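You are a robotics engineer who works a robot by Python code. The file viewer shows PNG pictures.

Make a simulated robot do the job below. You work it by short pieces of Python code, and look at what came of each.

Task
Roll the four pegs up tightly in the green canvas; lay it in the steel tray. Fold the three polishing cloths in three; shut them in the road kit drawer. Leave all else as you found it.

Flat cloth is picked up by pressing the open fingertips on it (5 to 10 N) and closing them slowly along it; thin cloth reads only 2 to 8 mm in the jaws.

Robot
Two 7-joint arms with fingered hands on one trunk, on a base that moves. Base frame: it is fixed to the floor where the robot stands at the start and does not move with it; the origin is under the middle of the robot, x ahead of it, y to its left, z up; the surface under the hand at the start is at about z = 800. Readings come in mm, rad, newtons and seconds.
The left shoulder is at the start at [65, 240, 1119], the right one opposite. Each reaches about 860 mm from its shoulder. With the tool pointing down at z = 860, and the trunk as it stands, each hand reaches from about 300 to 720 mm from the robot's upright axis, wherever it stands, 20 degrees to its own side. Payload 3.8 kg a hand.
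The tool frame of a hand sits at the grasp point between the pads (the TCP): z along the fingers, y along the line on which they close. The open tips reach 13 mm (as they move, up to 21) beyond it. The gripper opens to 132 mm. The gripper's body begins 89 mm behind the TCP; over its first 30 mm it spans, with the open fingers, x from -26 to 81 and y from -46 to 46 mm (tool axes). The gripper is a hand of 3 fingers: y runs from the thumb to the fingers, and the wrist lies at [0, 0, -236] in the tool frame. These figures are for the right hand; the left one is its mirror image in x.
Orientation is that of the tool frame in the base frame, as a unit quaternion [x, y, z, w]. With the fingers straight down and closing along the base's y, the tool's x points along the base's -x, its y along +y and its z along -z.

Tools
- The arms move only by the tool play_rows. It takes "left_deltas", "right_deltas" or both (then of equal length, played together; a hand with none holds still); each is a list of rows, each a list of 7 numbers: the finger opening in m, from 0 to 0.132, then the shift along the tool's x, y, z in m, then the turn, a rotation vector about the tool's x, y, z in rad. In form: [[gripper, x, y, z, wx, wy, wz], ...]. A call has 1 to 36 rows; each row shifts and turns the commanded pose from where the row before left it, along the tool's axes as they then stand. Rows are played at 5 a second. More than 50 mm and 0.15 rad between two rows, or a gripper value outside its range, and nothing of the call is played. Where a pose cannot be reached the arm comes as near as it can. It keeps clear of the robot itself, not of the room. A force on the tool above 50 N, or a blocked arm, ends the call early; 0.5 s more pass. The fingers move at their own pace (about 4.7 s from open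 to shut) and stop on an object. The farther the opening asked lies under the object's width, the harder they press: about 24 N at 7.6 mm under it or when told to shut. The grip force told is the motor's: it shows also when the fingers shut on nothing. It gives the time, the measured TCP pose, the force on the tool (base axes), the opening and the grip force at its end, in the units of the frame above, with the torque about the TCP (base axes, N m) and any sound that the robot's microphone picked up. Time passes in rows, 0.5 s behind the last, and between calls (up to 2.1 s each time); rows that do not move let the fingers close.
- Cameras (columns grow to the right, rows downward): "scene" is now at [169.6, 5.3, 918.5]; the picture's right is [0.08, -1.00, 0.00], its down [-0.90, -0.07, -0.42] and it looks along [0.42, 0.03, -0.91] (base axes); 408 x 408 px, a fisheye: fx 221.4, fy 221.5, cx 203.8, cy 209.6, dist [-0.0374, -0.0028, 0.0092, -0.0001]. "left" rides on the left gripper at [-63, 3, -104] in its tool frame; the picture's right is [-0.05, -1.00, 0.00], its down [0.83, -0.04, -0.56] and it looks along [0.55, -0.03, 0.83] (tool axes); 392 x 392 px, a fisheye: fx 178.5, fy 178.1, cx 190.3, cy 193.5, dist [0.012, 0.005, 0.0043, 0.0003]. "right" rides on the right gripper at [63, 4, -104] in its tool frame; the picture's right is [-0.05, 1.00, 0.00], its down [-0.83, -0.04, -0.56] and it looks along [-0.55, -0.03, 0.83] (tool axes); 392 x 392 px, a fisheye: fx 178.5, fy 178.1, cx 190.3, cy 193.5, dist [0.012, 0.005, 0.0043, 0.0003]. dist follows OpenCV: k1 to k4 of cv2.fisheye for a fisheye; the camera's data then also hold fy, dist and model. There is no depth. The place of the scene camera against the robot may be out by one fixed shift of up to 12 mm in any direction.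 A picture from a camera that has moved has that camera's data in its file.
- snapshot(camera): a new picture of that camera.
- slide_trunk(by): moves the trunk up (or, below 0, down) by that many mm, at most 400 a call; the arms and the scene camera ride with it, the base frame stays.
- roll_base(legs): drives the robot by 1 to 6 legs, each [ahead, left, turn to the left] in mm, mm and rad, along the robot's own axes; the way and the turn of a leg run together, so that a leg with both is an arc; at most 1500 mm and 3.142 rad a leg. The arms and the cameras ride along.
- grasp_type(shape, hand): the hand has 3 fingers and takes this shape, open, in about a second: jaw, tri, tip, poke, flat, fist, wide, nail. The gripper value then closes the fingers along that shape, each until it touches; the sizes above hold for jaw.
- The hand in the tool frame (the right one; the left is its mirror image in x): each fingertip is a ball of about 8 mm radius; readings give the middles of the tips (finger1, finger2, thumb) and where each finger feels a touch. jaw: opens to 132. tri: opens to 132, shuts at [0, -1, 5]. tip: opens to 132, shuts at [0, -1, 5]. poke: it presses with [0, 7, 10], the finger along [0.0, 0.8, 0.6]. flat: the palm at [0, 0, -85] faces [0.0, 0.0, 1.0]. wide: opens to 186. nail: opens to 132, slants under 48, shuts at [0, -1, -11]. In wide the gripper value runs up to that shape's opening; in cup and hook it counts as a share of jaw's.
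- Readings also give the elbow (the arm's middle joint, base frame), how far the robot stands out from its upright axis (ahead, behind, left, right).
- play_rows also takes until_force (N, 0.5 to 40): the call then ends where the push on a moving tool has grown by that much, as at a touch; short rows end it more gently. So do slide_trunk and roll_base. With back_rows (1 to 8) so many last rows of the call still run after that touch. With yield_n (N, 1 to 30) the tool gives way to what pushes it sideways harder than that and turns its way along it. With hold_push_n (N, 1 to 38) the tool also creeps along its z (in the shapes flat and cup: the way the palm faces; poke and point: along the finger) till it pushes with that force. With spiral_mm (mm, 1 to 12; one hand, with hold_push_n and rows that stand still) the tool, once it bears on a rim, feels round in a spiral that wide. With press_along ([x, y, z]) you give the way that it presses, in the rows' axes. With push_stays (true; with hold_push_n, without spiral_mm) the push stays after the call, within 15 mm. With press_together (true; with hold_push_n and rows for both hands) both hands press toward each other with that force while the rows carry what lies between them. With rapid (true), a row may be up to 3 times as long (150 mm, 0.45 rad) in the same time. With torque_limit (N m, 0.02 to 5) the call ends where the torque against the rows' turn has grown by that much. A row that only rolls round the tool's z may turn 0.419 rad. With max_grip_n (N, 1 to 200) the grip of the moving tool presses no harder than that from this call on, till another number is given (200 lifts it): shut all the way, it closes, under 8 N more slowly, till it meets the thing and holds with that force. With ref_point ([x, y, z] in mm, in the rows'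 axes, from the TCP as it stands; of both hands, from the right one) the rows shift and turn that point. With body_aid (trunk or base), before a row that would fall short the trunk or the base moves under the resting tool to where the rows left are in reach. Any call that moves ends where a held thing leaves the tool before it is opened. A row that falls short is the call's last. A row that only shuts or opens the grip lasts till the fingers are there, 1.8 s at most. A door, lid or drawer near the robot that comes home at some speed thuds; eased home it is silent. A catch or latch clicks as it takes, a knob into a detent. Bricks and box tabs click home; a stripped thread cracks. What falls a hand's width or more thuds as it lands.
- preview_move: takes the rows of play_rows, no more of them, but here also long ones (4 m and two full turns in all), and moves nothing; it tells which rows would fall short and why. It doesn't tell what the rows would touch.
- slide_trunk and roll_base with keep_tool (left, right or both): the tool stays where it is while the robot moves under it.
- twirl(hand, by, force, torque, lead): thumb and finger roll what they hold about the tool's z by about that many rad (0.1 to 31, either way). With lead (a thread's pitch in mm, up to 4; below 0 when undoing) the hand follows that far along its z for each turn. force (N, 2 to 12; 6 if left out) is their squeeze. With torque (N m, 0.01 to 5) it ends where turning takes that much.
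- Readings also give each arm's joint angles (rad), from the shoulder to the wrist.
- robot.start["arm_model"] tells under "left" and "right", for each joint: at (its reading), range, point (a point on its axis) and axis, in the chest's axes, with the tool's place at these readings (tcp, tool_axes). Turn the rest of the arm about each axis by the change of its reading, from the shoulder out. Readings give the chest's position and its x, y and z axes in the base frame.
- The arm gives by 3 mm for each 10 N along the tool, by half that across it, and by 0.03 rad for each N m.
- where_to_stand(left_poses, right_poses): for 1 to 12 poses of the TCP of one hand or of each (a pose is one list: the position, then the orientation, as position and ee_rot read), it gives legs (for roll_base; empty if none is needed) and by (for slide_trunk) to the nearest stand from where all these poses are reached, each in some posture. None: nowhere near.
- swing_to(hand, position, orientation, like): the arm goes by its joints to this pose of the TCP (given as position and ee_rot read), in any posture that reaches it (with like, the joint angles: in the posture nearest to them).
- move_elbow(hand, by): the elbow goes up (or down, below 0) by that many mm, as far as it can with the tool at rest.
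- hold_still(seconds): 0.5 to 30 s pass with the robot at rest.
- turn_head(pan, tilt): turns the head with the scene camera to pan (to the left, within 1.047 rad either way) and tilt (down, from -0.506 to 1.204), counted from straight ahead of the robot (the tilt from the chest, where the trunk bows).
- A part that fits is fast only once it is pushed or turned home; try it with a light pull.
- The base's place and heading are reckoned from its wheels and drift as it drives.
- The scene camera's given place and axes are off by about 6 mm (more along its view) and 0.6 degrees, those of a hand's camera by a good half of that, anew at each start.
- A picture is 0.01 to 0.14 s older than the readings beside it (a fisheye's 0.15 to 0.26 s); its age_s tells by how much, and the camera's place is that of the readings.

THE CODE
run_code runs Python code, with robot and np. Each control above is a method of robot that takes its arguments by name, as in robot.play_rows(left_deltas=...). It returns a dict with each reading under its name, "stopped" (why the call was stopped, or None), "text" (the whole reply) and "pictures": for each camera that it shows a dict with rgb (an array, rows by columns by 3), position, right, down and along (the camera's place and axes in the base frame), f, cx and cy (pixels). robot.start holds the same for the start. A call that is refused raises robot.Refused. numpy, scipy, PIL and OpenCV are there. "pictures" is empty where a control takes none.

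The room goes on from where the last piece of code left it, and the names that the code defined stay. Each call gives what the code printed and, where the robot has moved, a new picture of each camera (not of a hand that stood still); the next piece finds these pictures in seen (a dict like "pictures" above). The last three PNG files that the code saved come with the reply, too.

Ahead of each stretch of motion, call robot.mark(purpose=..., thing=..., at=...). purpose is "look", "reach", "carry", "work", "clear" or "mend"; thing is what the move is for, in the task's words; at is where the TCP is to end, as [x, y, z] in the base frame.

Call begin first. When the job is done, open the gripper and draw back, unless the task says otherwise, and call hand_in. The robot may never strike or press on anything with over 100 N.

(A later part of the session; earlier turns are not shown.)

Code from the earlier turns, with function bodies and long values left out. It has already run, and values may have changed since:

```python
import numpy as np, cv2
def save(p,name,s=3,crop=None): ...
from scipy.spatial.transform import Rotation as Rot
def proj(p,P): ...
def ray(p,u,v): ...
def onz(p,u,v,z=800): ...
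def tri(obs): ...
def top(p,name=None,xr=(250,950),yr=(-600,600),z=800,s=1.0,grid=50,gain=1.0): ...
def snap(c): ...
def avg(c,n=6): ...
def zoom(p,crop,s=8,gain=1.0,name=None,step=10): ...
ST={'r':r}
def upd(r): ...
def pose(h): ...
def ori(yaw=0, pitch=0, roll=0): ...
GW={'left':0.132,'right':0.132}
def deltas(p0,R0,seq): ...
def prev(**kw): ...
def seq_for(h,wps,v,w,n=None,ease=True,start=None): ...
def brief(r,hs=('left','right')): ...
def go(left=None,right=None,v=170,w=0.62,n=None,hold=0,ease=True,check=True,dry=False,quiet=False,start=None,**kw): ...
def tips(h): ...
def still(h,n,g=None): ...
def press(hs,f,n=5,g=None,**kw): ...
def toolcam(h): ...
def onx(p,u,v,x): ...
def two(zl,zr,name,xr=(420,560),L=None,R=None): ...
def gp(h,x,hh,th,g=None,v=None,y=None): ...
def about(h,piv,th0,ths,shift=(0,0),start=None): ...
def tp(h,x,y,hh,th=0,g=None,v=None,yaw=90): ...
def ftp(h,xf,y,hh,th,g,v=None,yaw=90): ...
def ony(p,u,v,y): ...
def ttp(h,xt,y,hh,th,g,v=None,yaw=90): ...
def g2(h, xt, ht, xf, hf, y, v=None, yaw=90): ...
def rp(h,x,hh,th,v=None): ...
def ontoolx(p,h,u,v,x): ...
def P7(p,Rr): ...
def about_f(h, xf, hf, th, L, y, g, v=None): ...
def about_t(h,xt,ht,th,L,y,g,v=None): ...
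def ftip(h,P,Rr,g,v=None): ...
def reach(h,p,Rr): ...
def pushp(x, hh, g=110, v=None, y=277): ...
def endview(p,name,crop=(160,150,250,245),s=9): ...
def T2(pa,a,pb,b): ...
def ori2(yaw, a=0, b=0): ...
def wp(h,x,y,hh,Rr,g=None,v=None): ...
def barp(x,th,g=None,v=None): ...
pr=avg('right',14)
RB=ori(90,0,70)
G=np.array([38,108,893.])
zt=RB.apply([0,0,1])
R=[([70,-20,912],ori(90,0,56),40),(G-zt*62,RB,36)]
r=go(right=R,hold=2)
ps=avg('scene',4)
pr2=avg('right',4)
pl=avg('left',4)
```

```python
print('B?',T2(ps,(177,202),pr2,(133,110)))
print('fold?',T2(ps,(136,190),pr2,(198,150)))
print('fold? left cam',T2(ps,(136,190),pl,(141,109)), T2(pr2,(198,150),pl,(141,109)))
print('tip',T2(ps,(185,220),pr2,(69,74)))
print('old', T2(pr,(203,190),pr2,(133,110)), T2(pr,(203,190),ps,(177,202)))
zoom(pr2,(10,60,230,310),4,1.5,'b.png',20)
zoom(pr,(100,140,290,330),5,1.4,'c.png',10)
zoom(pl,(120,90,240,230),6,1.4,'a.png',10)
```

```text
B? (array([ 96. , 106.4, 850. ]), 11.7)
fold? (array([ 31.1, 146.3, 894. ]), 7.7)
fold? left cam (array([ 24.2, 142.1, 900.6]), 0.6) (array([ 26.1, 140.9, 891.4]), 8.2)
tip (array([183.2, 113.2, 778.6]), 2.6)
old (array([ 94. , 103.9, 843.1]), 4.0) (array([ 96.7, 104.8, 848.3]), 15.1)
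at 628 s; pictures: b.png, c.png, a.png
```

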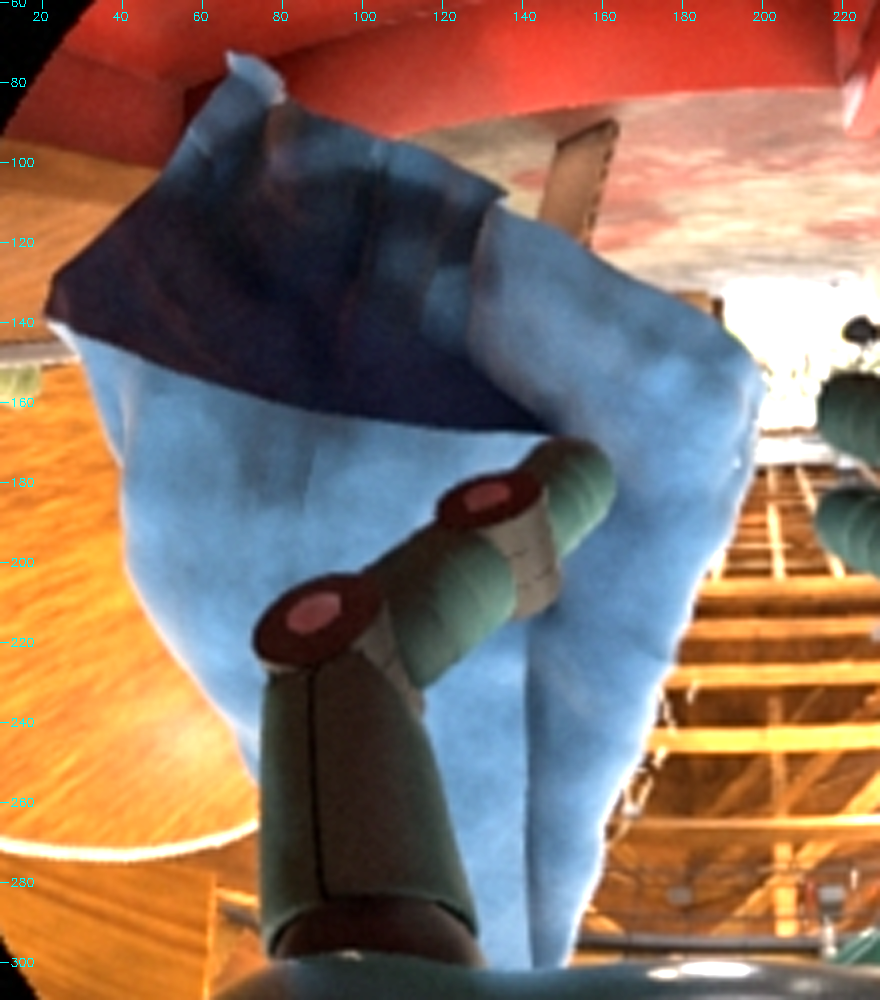

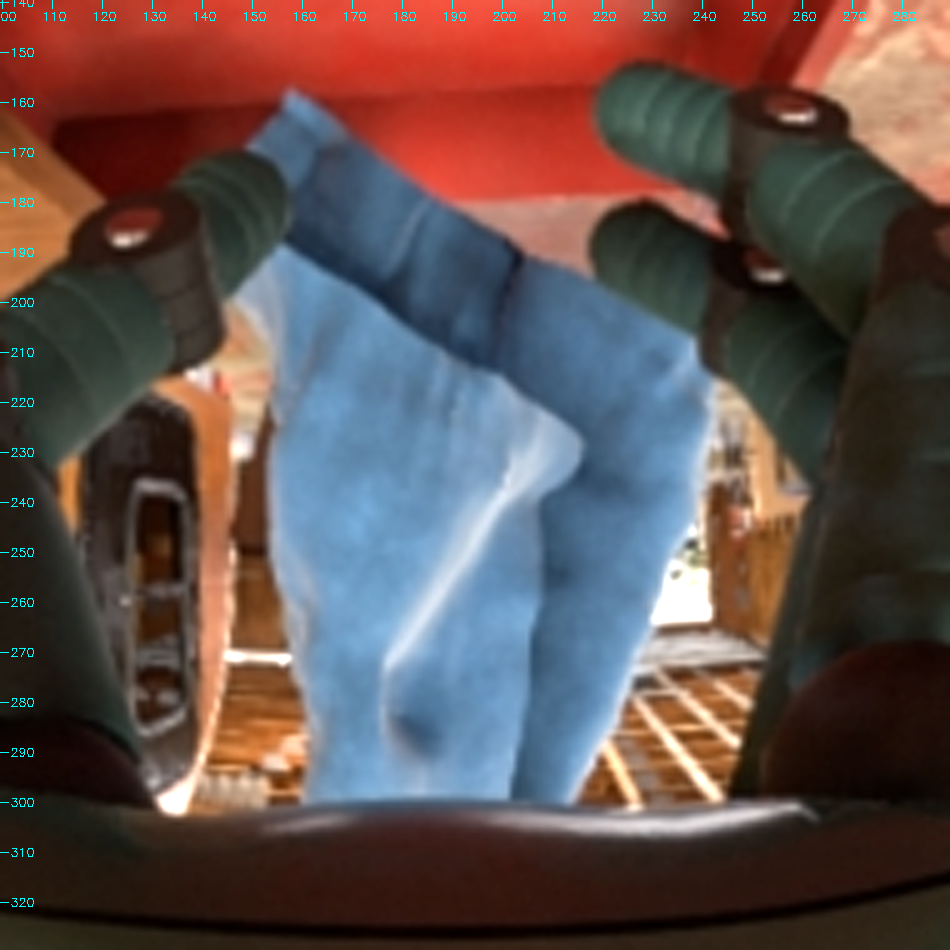

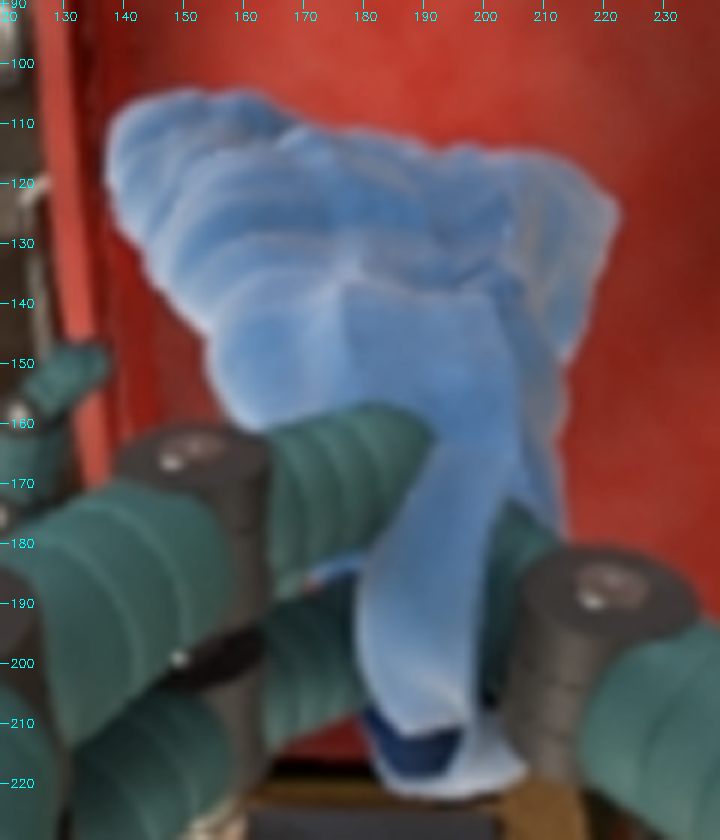

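```python
ps=avg('scene',12); pl=avg('left',12); pr2=avg('right',12)
def cz(p,crop,s,name,ch=2,step=10):
    q=dict(p); im=p['rgb'].astype(float)
    sub=im[crop[1]:crop[3],crop[0]:crop[2]]
    lab=cv2.cvtColor(p['rgb'],cv2.COLOR_RGB2LAB); cl=cv2.createCLAHE(clipLimit=4.0,tileGridSize=(8,8)); lab[...,0]=cl.apply(lab[...,0])
    q['rgb']=cv2.cvtColor(lab,cv2.COLOR_LAB2RGB)
    return zoom(q,crop,s,1.0,name,step)
cz(ps,(120,10,240,230),4,'a.png'); cz(pl,(125,90,235,230),7,'b.png'); cz(pr2,(10,60,230,310),4,'c.png',step=20)
print(pl['position'],pr2['position'],ps['position'],pr['position'])
```

```text
[ 117.2  184.  1249.9] [ 35.7 -69.4 890.1] [-223.1   26.1  989.1] [ 106.1 -183.4  941.2]
at 628 s; pictures: a.png, b.png, c.png
```

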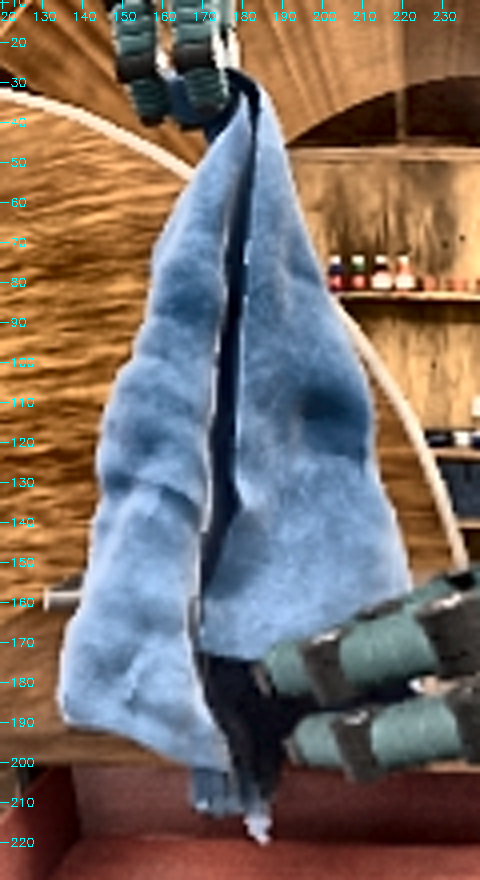

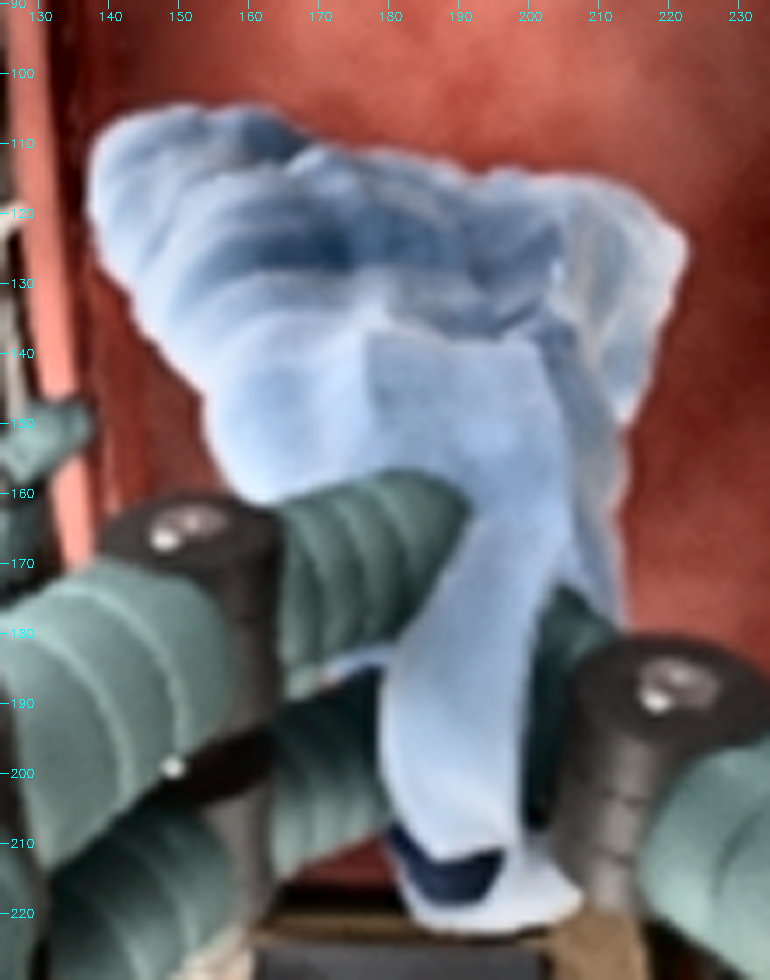

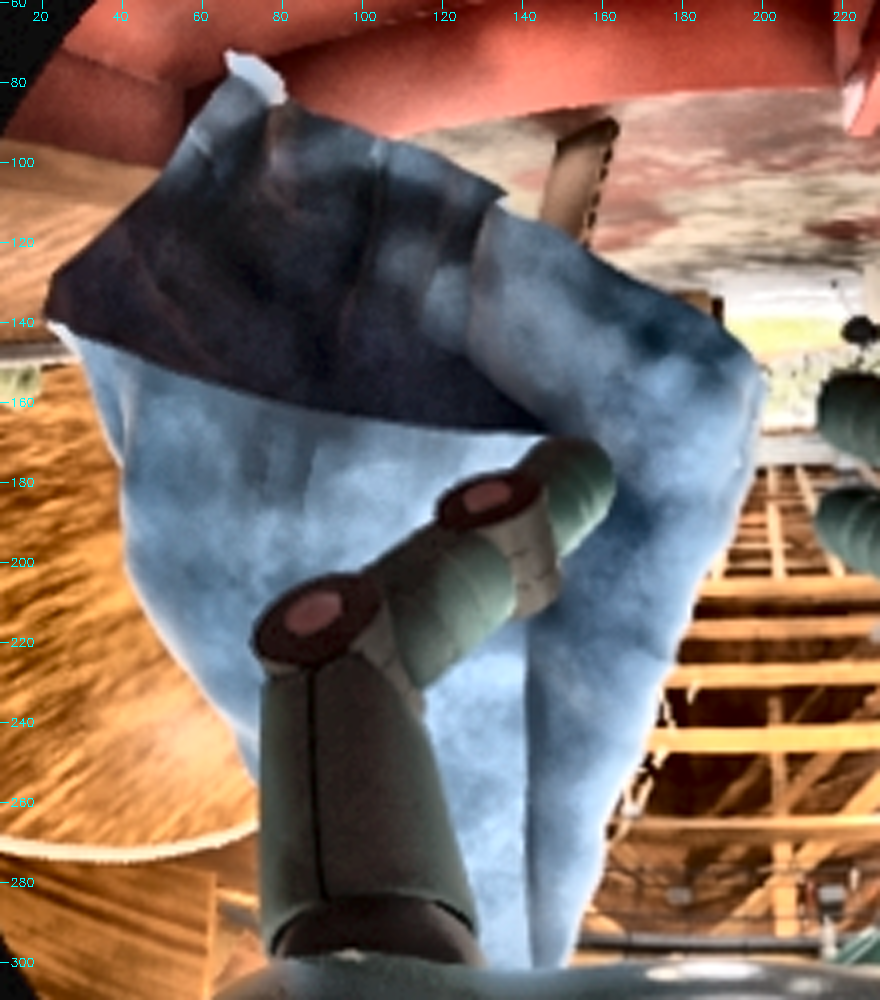

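```python
print('S1',T2(ps,(167,212),pr2,(137,107)),T2(pr,(204,190),pr2,(137,107)))
print('S0',T2(ps,(167,212),pr2,(105,94)),T2(pr,(184,180),pr2,(105,94)))
print('rightfold',T2(ps,(222,158),pr2,(22,138)))
for P in [(183,113,778),(96,105,848),(25,142,895),(76,113,908),(120,100,1146)]:
    print(P,'L',np.round(proj(pl,np.array(P,float))[0]),'S',np.round(proj(ps,np.array(P,float))[0]),'R',np.round(proj(pr2,np.array(P,float))[0]),'R0',np.round(proj(pr,np.array(P,float))[0]))
for uv in [(138,115),(150,105),(163,105),(170,111),(190,113),(204,122),(210,115),(222,125),(213,150)]:
    print(uv,[np.round(onz(pl,uv[0],uv[1],z)).tolist() for z in (800,850,900,950)])
cz(ps,(150,160,205,230),12,'a.png',step=5)
```

```text
S1 (array([ 95.5, 124.4, 837.4]), 1.1) (array([ 92.1, 112.9, 839. ]), 2.0)
S0 (array([143.9, 139.2, 811.2]), 7.0) (array([126.8, 107.8, 819.8]), 0.6)
rightfold (array([184.4,  39.7, 886.8]), 50.0)
(183, 113, 778) L [214. 116.] S [185. 221.] R [69. 75.] R0 [155. 163.]
(96, 105, 848) L [179. 122.] S [178. 207.] R [131. 113.] R0 [202. 194.]
(25, 142, 895) L [142. 109.] S [137. 194.] R [202. 154.] R0 [241. 223.]
(76, 113, 908) L [167. 124.] S [168. 174.] R [155. 169.] R0 [216. 229.]
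(120, 100, 1146) L [188. 209.] S [183.  28.] R [147. 325.] R0 [193. 365.]
(138, 115) [[-11.0, 114.0, 800.0], [3.0, 122.0, 850.0], [18.0, 130.0, 900.0], [32.0, 138.0, 950.0]]
(150, 105) [[21.0, 139.0, 800.0], [31.0, 144.0, 850.0], [42.0, 149.0, 900.0], [53.0, 154.0, 950.0]]
(163, 105) [[53.0, 139.0, 800.0], [60.0, 144.0, 850.0], [67.0, 149.0, 900.0], [75.0, 154.0, 950.0]]
(170, 111) [[71.0, 124.0, 800.0], [76.0, 131.0, 850.0], [81.0, 137.0, 900.0], [86.0, 144.0, 950.0]]
(190, 113) [[120.0, 121.0, 800.0], [120.0, 128.0, 850.0], [119.0, 135.0, 900.0], [119.0, 142.0, 950.0]]
(204, 122) [[156.0, 100.0, 800.0], [152.0, 109.0, 850.0], [147.0, 118.0, 900.0], [143.0, 128.0, 950.0]]
(210, 115) [[170.0, 119.0, 800.0], [164.0, 126.0, 850.0], [158.0, 133.0, 900.0], [152.0, 141.0, 950.0]]
(222, 125) [[202.0, 96.0, 800.0], [193.0, 105.0, 850.0], [183.0, 115.0, 900.0], [174.0, 125.0, 950.0]]
(213, 150) [[186.0, 25.0, 800.0], [179.0, 43.0, 850.0], [171.0, 61.0, 900.0], [163.0, 78.0, 950.0]]
at 628 s; pictures: a.png
```

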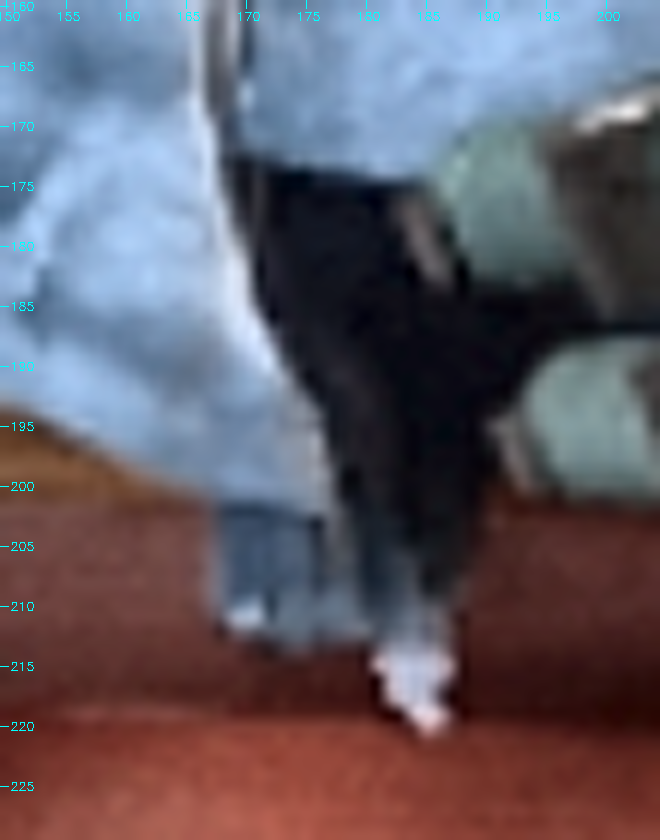

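```python
def match(pa,pts,pb,poly,n=60):
    poly=np.array(poly,float); d=np.r_[0,np.cumsum(np.linalg.norm(np.diff(poly,axis=0),axis=1))]
    S=np.linspace(0,d[-1],int(d[-1]*3)); Q=np.c_[np.interp(S,d,poly[:,0]),np.interp(S,d,poly[:,1])]
    for p in pts:
        res=[T2(pa,p,pb,tuple(q)) for q in Q]; i=int(np.argmin([r[1] for r in res])); print(p,np.round(Q[i]),res[i])
print('A',T2(pr,(216,228),ps,(168,173)))
print('hem, pr vs scene'); match(ps,[(170,173),(175,174),(180,174.5),(185,175)],pr,[(216,228),(200,214),(190,210),(180,203),(170,196),(157,188)])
print('hem, pr2 vs scene'); match(ps,[(170,173),(175,174),(180,174.5),(185,175)],pr2,[(160,169),(145,168),(120,166),(90,161),(70,156),(50,150),(22,140)])
print('hem pr2 vs pr'); match(pr2,[(145,168),(120,166),(90,161),(70,156),(50,150),(22,140)],pr,[(216,228),(200,214),(190,210),(180,203),(170,196),(157,188),(145,180)])
print('free edge'); match(ps,[(170,160),(174,148),(178,138),(179,120),(180,100)],pr,[(216,232),(208,240),(208,260),(206,280),(203,300),(200,330)])
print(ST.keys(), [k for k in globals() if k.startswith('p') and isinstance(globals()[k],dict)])
```

```text
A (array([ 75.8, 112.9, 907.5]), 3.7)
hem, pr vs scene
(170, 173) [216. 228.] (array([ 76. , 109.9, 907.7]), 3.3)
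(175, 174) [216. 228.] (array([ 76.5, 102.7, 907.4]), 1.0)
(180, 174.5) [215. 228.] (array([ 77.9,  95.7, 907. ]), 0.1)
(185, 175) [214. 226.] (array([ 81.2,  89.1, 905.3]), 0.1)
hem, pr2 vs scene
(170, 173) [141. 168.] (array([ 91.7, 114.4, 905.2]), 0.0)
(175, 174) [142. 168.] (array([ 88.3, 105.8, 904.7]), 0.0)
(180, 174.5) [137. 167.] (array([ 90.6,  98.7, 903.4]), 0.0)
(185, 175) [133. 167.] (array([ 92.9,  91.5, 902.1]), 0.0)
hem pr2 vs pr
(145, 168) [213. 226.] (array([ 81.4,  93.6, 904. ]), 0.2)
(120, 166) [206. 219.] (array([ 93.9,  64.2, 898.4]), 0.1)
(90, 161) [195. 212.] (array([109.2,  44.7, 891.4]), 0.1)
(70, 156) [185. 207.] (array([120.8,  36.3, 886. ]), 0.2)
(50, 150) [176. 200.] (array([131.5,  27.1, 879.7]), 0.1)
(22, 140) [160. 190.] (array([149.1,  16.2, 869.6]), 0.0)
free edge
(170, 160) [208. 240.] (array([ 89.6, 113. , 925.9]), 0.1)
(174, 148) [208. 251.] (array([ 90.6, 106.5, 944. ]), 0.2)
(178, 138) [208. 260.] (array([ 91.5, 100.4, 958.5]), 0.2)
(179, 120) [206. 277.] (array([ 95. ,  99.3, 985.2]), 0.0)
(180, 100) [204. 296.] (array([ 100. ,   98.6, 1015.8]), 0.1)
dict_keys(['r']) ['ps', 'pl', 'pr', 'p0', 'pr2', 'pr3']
at 628 s; pictures: none, as the robot has not moved
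```

```python
def Rup(psi,phi,tw=0): return Rot.from_euler('z',psi,degrees=True)*ori(90,-90-phi)*Rot.from_euler('z',tw,degrees=True)
def pv(h,p,Rr,n=12):
    p0,R0=pose(h); p=np.array(p,float)
    rv=(R0.inv()*Rr).as_rotvec()
    seq=[(p0+(p-p0)*k/n,R0*Rot.from_rotvec(rv*k/n),GW[h]) for k in range(1,n+1)]
    return robot.preview_move(**{h+'_deltas':deltas(p0,R0,seq)})['text']
for z in (922,1000):
  for psi in (20,40,60):
    for phi in (15,30,45):
        t=pv('right',(85,92,z),Rup(psi,phi))
        print(z,psi,phi,'OK' if 'every row is in reach' in t else ' | '.join(l for l in t.split('\n') if 'fingertips at' not in l)[:330])
print(ST['r']['text'])
print(robot.start['arm_model']['right'])
```

```text
922 20 15 OK
922 20 30 OK
922 20 45 right hand would fall short: row 10, 11, 12 (row 10: the arm would meet the robot's body; short by 7.0 mm and 0.244 rad; another posture of the arm reaches the last pose; with body_aid the robot looks for a place from which the rows are in reach)
922 40 15 OK
922 40 30 OK
922 40 45 OK
922 60 15 OK
922 60 30 OK
922 60 45 OK
1000 20 15 OK
1000 20 30 OK
1000 20 45 OK
1000 40 15 OK
1000 40 30 OK
1000 40 45 OK
1000 60 15 OK
1000 60 30 OK
1000 60 45 OK
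time_s: 627.7
left_position: [120.3, 120.0, 1146.1]
left_ee_rot: [-0.707, 0.707, -0.001, -0.001]
left_force: [-0.1, 0.2, -0.3]
left_mean force: [-0.09, 0.11, -0.2]
left_moment: [-0.02, -0.02, -0.01]
left_width: 1.1
left_grip_force: 5.4
left_shape: jaw
left_fingertips: [[-11.7, 6.1, 4.2], [12.0, 8.2, 3.9], [0.0, -6.4, 4.0]]
left_joint angles: [2.45, 0.808, -1.665, 1.11, -1.004, 1.728, 0.784]
left_elbow: [-104.1, 308.0, 1319.9]
right_position: [38.2, 49.7, 915.4]
right_ee_rot: [0.58, -0.577, -0.406, -0.407]
right_force: [-0.7, -0.8, -0.5]
right_mean force: [-0.72, -0.95, -0.24]
right_moment: [0.22, -0.13, -0.07]
right_width: 35.3
right_grip_force: 0.0
right_shape: jaw
right_fingertips: [[12.3, 25.8, 4.6], [-12.0, 25.9, 5.6], [0.5, -27.6, 3.8]]
right_joint angles: [1.239, 0.991, -1.028, 1.827, 2.236, -0.559, -2.676]
right_elbow: [-125.9, -420.8, 1023.0]
right joints allow a turn about the tool's z of: [6.109, -0.524]
trunk travel left (down, up): [-423.0, 59.0]
robot x, y, heading: [-434.3, 12.6, 0.016]
stands out: [610.0, 280.0, 370.0, 510.0]
chest position: [-409.3, 12.1, 1126.1]
chest axes: [[0.9374, 0.017, -0.3478], [-0.0181, 0.9998, 0.0], [0.3477, 0.0063, 0.9376]]
head pan, tilt: [0.098, 0.421]
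stops so far: 1
{'at': [1.35909, 1.00671, -0.87005, 1.52716, 1.32907, -1.65003, -0.8135], 'range': [[-1.15192, 2.96706], [-0.40143, 2.56563], [-2.56563, 2.56563], [0.03491, 2.51327], [-2.86234, 2.86234], [-2.00713, 2.00713], [-3.00197, 3.00197]], 'point': [[20.0, -173.9, 0.0], [39.9, -238.2, 15.4], [111.9, -302.7, 19.2], [298.0, -432.3, 37.8], [381.3, -388.1, 70.2], [513.4, -250.3, 137.4], [533.2, -250.6, 86.1]], 'axis': [[0.0, -0.9553, 0.2955], [-0.2102, -0.2889, -0.934], [0.7435, -0.6676, 0.0392], [-0.2486, -0.2216, 0.9429], [0.6525, 0.6811, 0.3321], [0.6354, -0.7306, 0.2498], [0.3599, -0.006, -0.933]], 'slides': [False, False, False, False, False, False, False], 'tcp': [598.5, -251.7, -83.1], 'tool_axes': [[-0.933, 0.0058, -0.3599], [0.0076, 1.0, -0.0035], [0.3599, -0.006, -0.933]]}
at 628 s; pictures: scene
```

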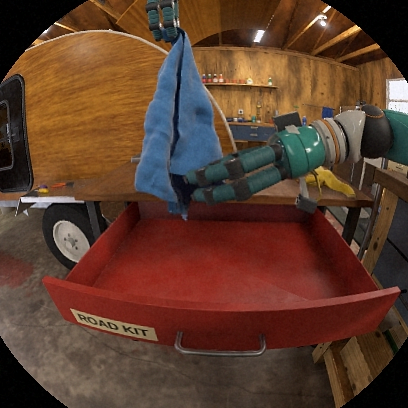

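```python
RA=Rup(28,33); zA=RA.apply([0,0,1]); GA=np.array([88,86,925+80.])
pre=GA-zA*55
go(left=[((120,120,1226),None,None)],right=[(pre,RA,50)],dry=True)
print(pre, pre-236*zA, np.degrees((pose('right')[1].inv()*RA).magnitude()))
```

```text
PREVIEW n=19: right hand would fall short: row 17, 18 (row 17: the arm would meet the robot's body; short by 2.0 mm and 0.07 rad; another posture of the arm reaches the last pose; with body_aid the robot looks for a place from which the rows are in reach)
[ 47.3  64.3 975. ] [-127.5  -28.6  846.5] 119.74909397379466
at 628 s; pictures: scene
```

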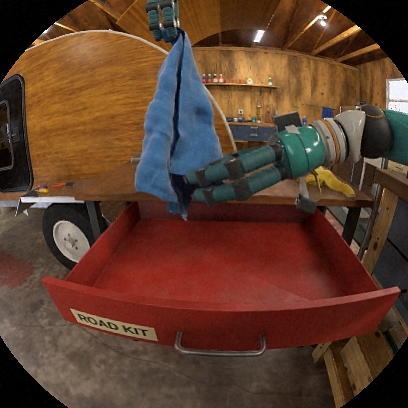

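```python
for sh,psi,phi in [((30,-20,80),30,33),((40,-30,80),30,33),((30,-20,80),36,33),((40,-40,70),28,35)]:
    sh=np.array(sh,float); RA=Rup(psi,phi); zA=RA.apply([0,0,1]); GA=np.array([88,86,925.])+sh
    pre=GA-zA*55
    print(sh,psi,phi); go(left=[(np.array((120,120,1146))+sh,None,None)],right=[(pre,RA,50),(GA,RA,50)],dry=True)
```

```text
[ 30. -20.  80.] 30 33
PREVIEW n=21: every row is in reach
[ 40. -30.  80.] 30 33
PREVIEW n=21: left hand would fall short: row 18, 19 (row 18: joint 6 at its end (1 is at the shoulder); short by 5.0 mm and 0.0 rad; no clear posture reaches the last pose from here; it does with the base 100.0 mm ahead and 0.0 to the left; it does with the tool turned by [0.0, -0.524, 0.0] rad about the base axes; with body_aid the robot looks for a place from which the rows are in reach)
[ 30. -20.  80.] 36 33
PREVIEW n=20: every row is in reach
[ 40. -40.  70.] 28 35
PREVIEW n=21: left hand would fall short: row 19, 20 (row 19: joint 6 at its end (1 is at the shoulder); short by 4.0 mm and 0.0 rad; no clear posture reaches the last pose from here; it does with the base 100.0 mm ahead and 0.0 to the left; it does with the tool turned by [0.0, -0.524, 0.0] rad about the base axes; with body_aid the robot looks for a place from which the rows are in reach)
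at 628 s; pictures: scene
```

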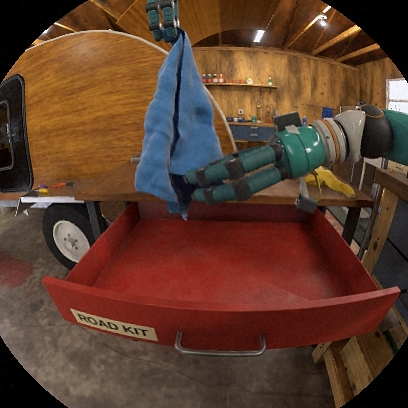

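```python
sh=np.array((30,-15,75.)); RA=Rup(31,33); zA=RA.apply([0,0,1]); GA=np.array([88,86,925.])+sh
pre=GA-zA*58
robot.mark(purpose='reach',thing='second corner of the blue polishing cloth',at=[float(v) for v in GA])
r=go(left=[(np.array((120,120,1146))+sh,None,None)],right=[(pre,RA,50)],hold=4)
print(r['right_elbow'])
ps=avg('scene',6); pr2=avg('right',6); save(ps,'s.png',2); save(pr2,'r.png',2)
```

```text
left p [ 119.4  121.  1145.6] z [0.0, -0.0, -1.0] y [-1.0, 0.0, 0.0] F [-0.1, 0.0, -0.2] w 1.1 g 5.0 q [2.45, 0.81, -1.66, 1.11, -1.0, 1.73, 0.78]
right p [ 38.7  48.8 916.4] z [0.0, 0.94, -0.34] y [-1.0, -0.0, -0.01] F [-1.0, -1.1, -0.7] w 47.9 g 0.0 q [1.04, 0.85, -0.71, 1.82, 1.91, -0.78, -2.48]
t 629.2 stopped stopped in row 1 (right hand): the arm was blocked (forearm on something outside); the commanded pose is now the measured one ["left joints allow a turn about the tool's z of: [3.84, -2.443]", "right joints allow a turn about the tool's z of: [6.109, -0.524]", 'the right forearm leant on something, up to 25 N', 'stops so far: 2', 'stopped in row 1 (right hand): the arm was blocked (forearm on something outside); the commanded pose is now the measured one']
[-148.2, -405.0, 961.9]
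at 630 s; pictures: scene, right, s.png, r.png
```

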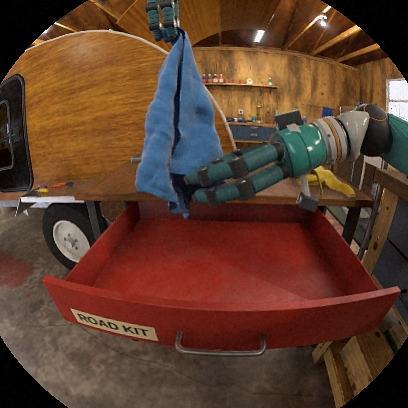

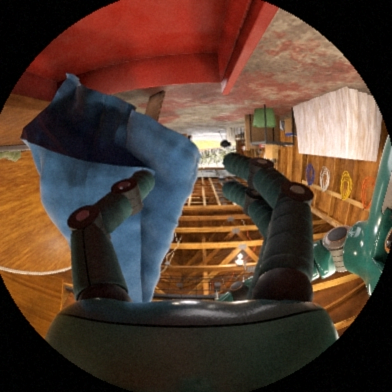

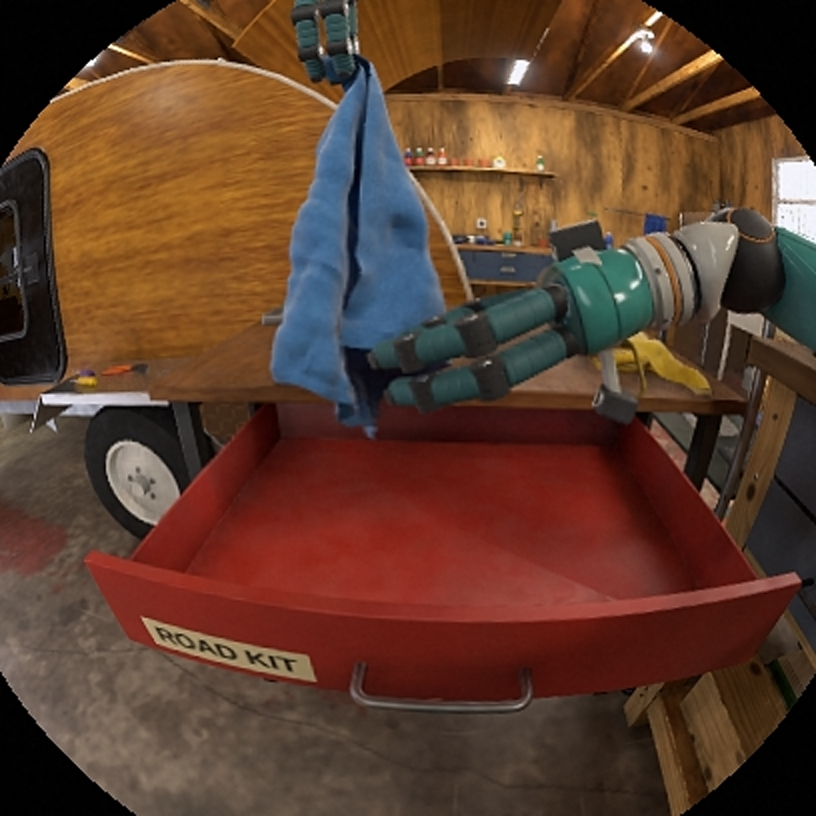

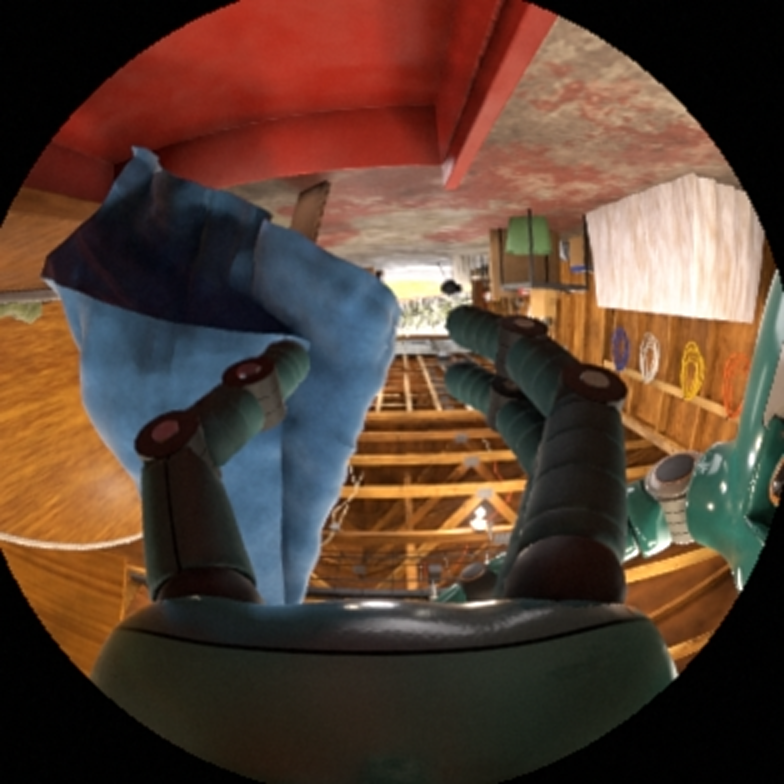

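```python
robot.mark(purpose='look',thing='what the right forearm touched',at=[float(v) for v in pose('right')[0]])
r=upd(robot.turn_head(pan=-1.04,tilt=0.3)); pb=avg('scene',5); save(pb,'s.png',2); brief(r,('right',)); print(r['right_elbow'])
```

```text
right p [ 39.1  48.  916.4] z [-0.0, 0.94, -0.34] y [-1.0, -0.0, -0.01] F [-0.9, -0.6, -0.3] w 49.0 g 0.0 q [1.04, 0.85, -0.71, 1.82, 1.92, -0.78, -2.48]
t 631.4 stopped None ['the right forearm leant on something, up to 7 N', 'stops so far: 2', 'cut short: leg 1']
[-147.1, -405.0, 962.9]
at 631 s; pictures: scene, s.png
```

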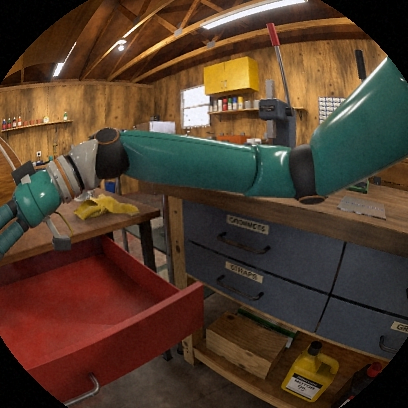

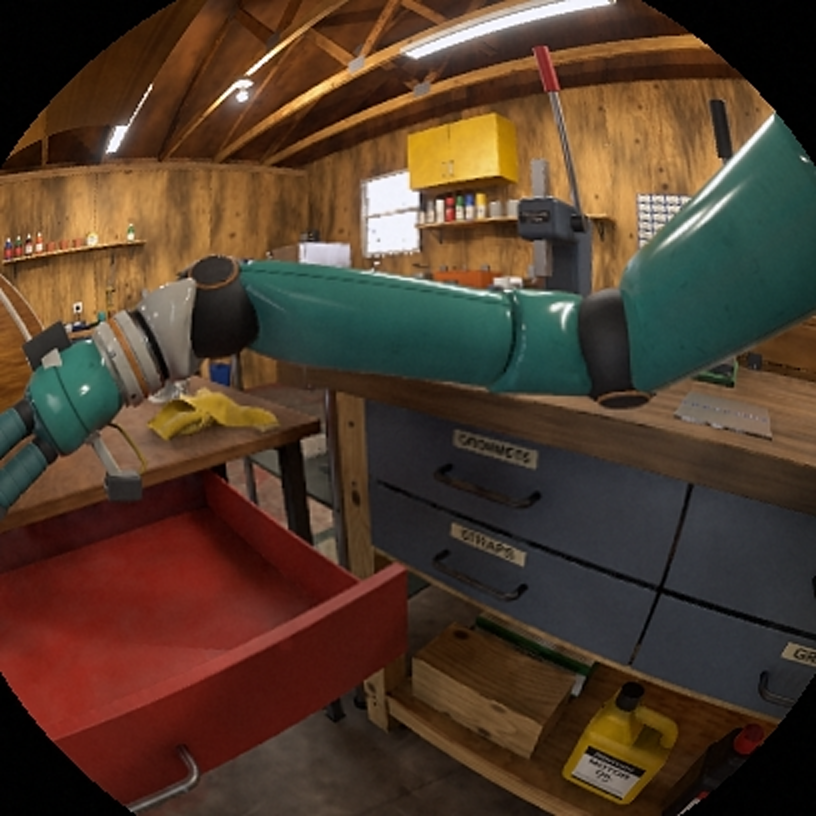

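```python
robot.mark(purpose='mend',thing='right elbow off the side bench',at=[float(v) for v in pose('right')[0]])
r=upd(robot.move_elbow(hand='right',by=50)); brief(r,('right',)); print(r['right_elbow'])
pb2=avg('scene',5); save(pb2,'s.png',2)
for z in (880,905):
    print(z,[np.round(onz(pb,u/2,v/2,z)).tolist() for u,v in [(280,362),(450,392),(600,418),(810,465)]])
```

```text
right p [ 39.1  47.9 916.6] z [-0.0, 0.94, -0.34] y [-1.0, -0.0, -0.01] F [-0.9, -0.9, -0.5] w 49.0 g 0.1 q [1.19, 0.97, -0.95, 1.83, 2.15, -0.6, -2.61]
t 632.5 stopped None ['stops so far: 2']
[-131.1, -420.1, 1011.0]
880 [[413.0, -420.0, 880.0], [67.0, -453.0, 880.0], [-108.0, -483.0, 880.0], [-340.0, -506.0, 880.0]]
905 [[276.0, -347.0, 905.0], [2.0, -373.0, 905.0], [-138.0, -397.0, 905.0], [-322.0, -416.0, 905.0]]
at 633 s; pictures: scene, s.png
```

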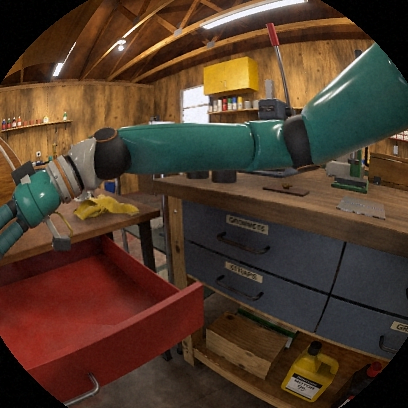

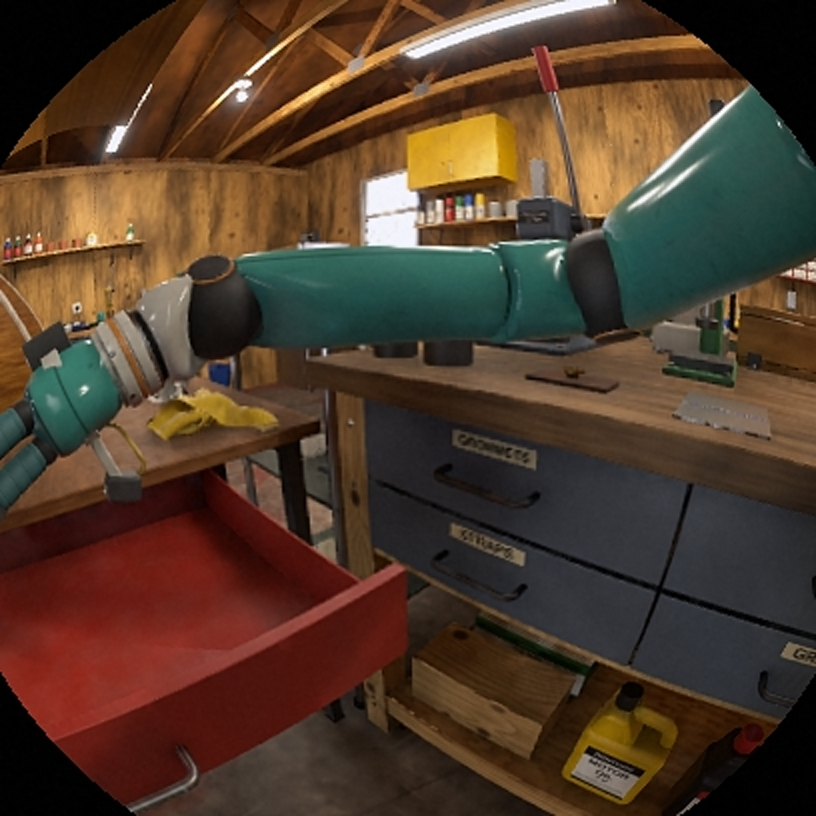

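```python
robot.mark(purpose='carry',thing='blue polishing cloth',at=[117,250,1146])
r=upd(robot.turn_head(pan=0.15,tilt=0.3))
r=upd(robot.roll_base(legs=[[0,130,0]])); brief(r); print(r['right_elbow'],r['robot x, y, heading'])
ps=avg('scene',6); pr2=avg('right',6); save(ps,'s.png',2); save(pr2,'r.png',2)
```

```text
left p [ 117.7  248.6 1145.9] z [0.0, -0.0, -1.0] y [-1.0, 0.0, 0.0] F [0.0, 0.0, -0.2] w 1.1 g 5.7 q [2.45, 0.81, -1.66, 1.11, -1.0, 1.73, 0.78]
right p [ 37.  176.4 916.5] z [-0.0, 0.94, -0.34] y [-1.0, -0.0, -0.01] F [-0.7, -0.8, -0.5] w 49.0 g 0.0 q [1.19, 0.97, -0.95, 1.83, 2.15, -0.61, -2.61]
t 636.1 stopped None ['stops so far: 2']
[-133.0, -291.0, 1011.0] [-433.1, 139.9, 0.022]
at 639 s; pictures: scene, right, left, s.png, r.png
```

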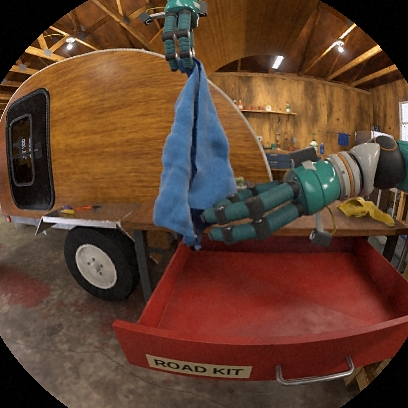

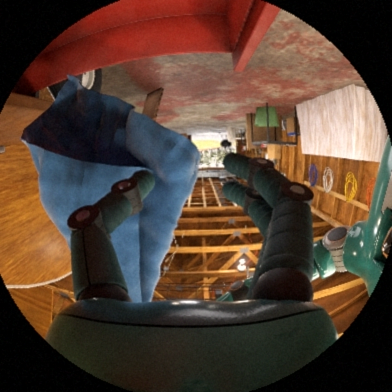

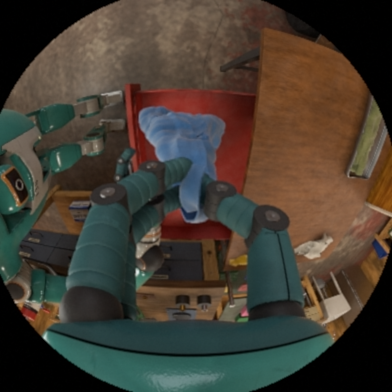

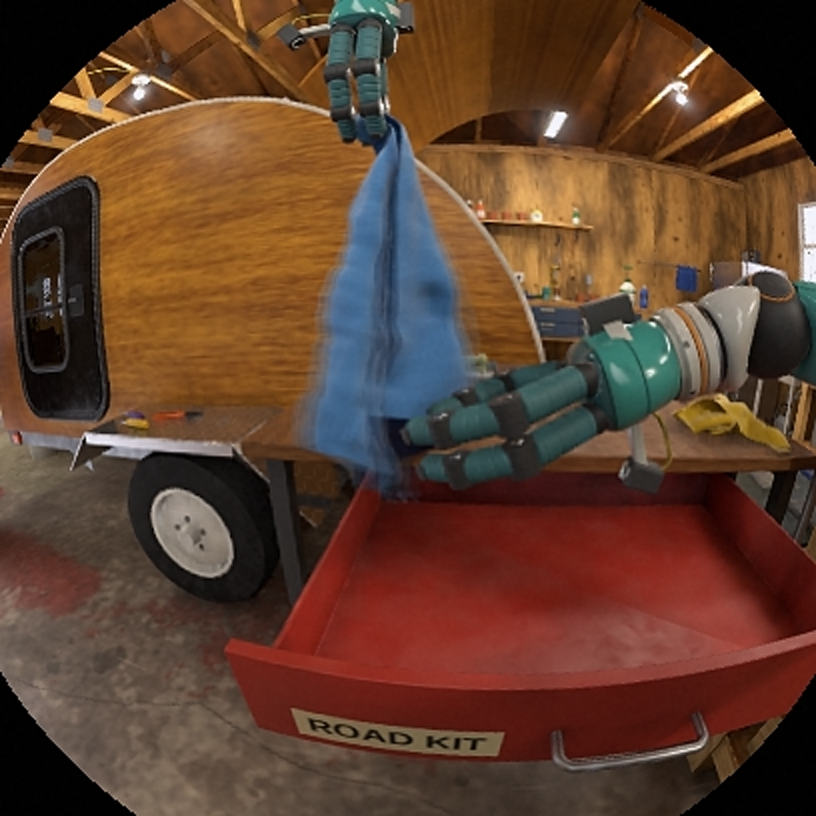

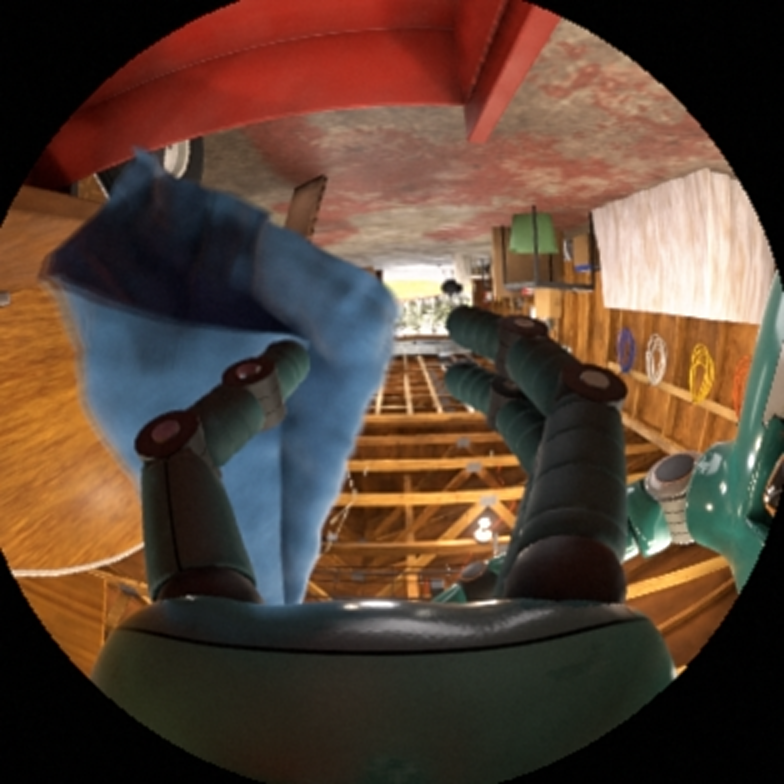

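```python
off=np.array([-2.6,128.6,0]); sh=np.array((30,-15,75.))+off; RA=Rup(31,33); zA=RA.apply([0,0,1]); GA=np.array([88,86,925.])+sh
pre=GA-zA*58
robot.mark(purpose='reach',thing='second corner of the blue polishing cloth',at=[float(v) for v in GA])
r=go(left=[(np.array((120,120,1146))+sh,None,None)],right=[(pre,RA,50)],hold=4)
print(r['right_elbow'])
ps=avg('scene',4); pr2=avg('right',4); save(ps,'s.png',2); save(pr2,'r.png',2)
```

```text
left p [ 146.8  234.1 1220.4] z [0.0, -0.01, -1.0] y [-1.0, 0.0, 0.0] F [0.0, 0.2, -0.4] w 1.1 g 5.1 q [2.51, 0.47, -1.67, 0.35, -1.05, 2.0, 0.45]
right p [ 73.5 174.5 968.6] z [0.72, 0.43, 0.55] y [0.47, 0.28, -0.84] F [-1.5, 0.4, -0.1] w 49.3 g 0.2 q [0.34, -0.14, -0.3, 1.79, -0.56, 0.38, -2.69]
t 644.9 stopped None ['left_mean force: [0.03, 0.16, -0.37]', 'right_mean force: [-1.39, 0.24, 0.08]', "left joints allow a turn about the tool's z of: [3.491, -2.618]", "right joints allow a turn about the tool's z of: [6.283, 0.0]", 'stops so far: 2']
[-371.0, -39.1, 800.1]
at 645 s; pictures: scene, right, left, s.png, r.png
```

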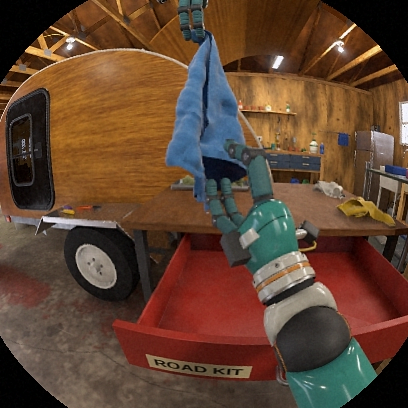

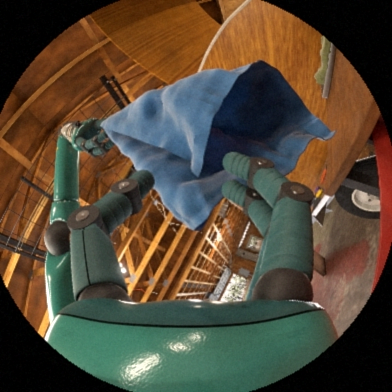

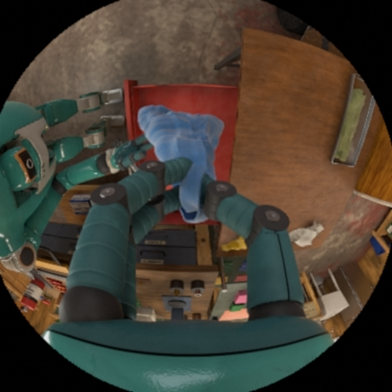

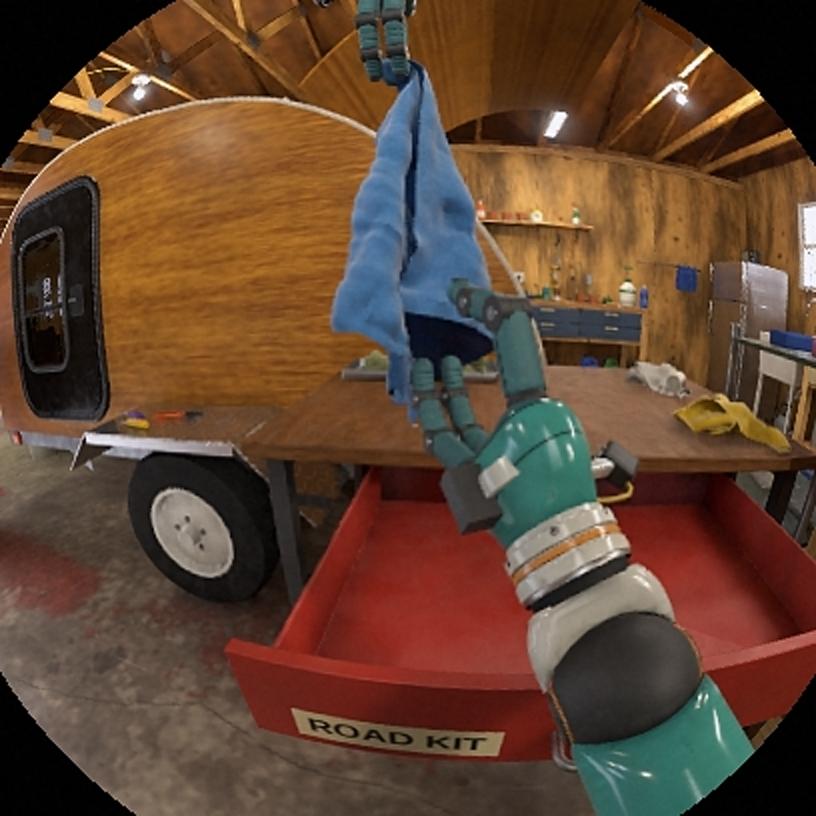

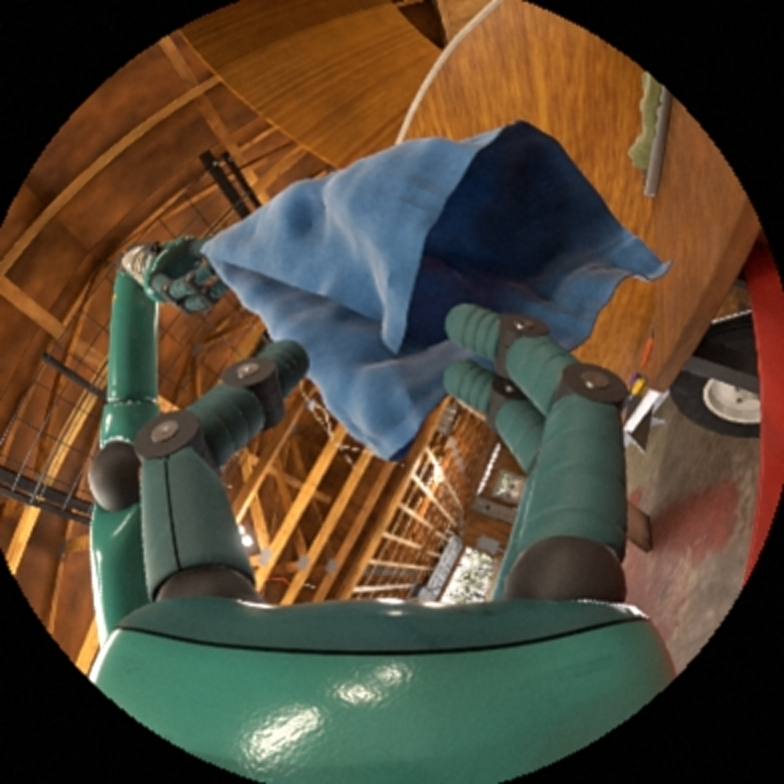

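```python
ps=avg('scene',4); pr2=avg('right',4)
zoom(ps,(170,120,260,210),9,1.4,'a.png'); zoom(pr2,(150,60,290,240),5,1.4,'b.png')
print('A',T2(ps,(201,156),pr2,(198,176)))
match(pr2,[(198,176),(202,165),(205,150),(210,130),(216,112),(228,92),(240,76),(260,61)],ps,[(195,155),(202,156),(212,157),(222,160),(235,165),(246,171)])
print('GA',GA)
```

```text
A (array([103.2, 218.5, 986.7]), 10.1)
(198, 176) [216. 158.] (array([ 94.8, 197.6, 980.1]), 0.1)
(202, 165) [222. 160.] (array([102. , 190.3, 977.3]), 0.1)
(205, 150) [233. 164.] (array([105.3, 173.2, 970.9]), 0.0)
(210, 130) [246. 171.] (array([107.4, 153.5, 961.8]), 1.0)
(216, 112) [246. 171.] (array([122.8, 151.8, 961.4]), 5.1)
(228, 92) [246. 171.] (array([146.3, 150.5, 959.4]), 7.4)
(240, 76) [246. 171.] (array([171.9, 149.6, 956.6]), 8.3)
(260, 61) [246. 171.] (array([214.6, 150.4, 949.5]), 3.2)
GA [ 115.4  199.6 1000. ]
at 645 s; pictures: a.png, b.png
```

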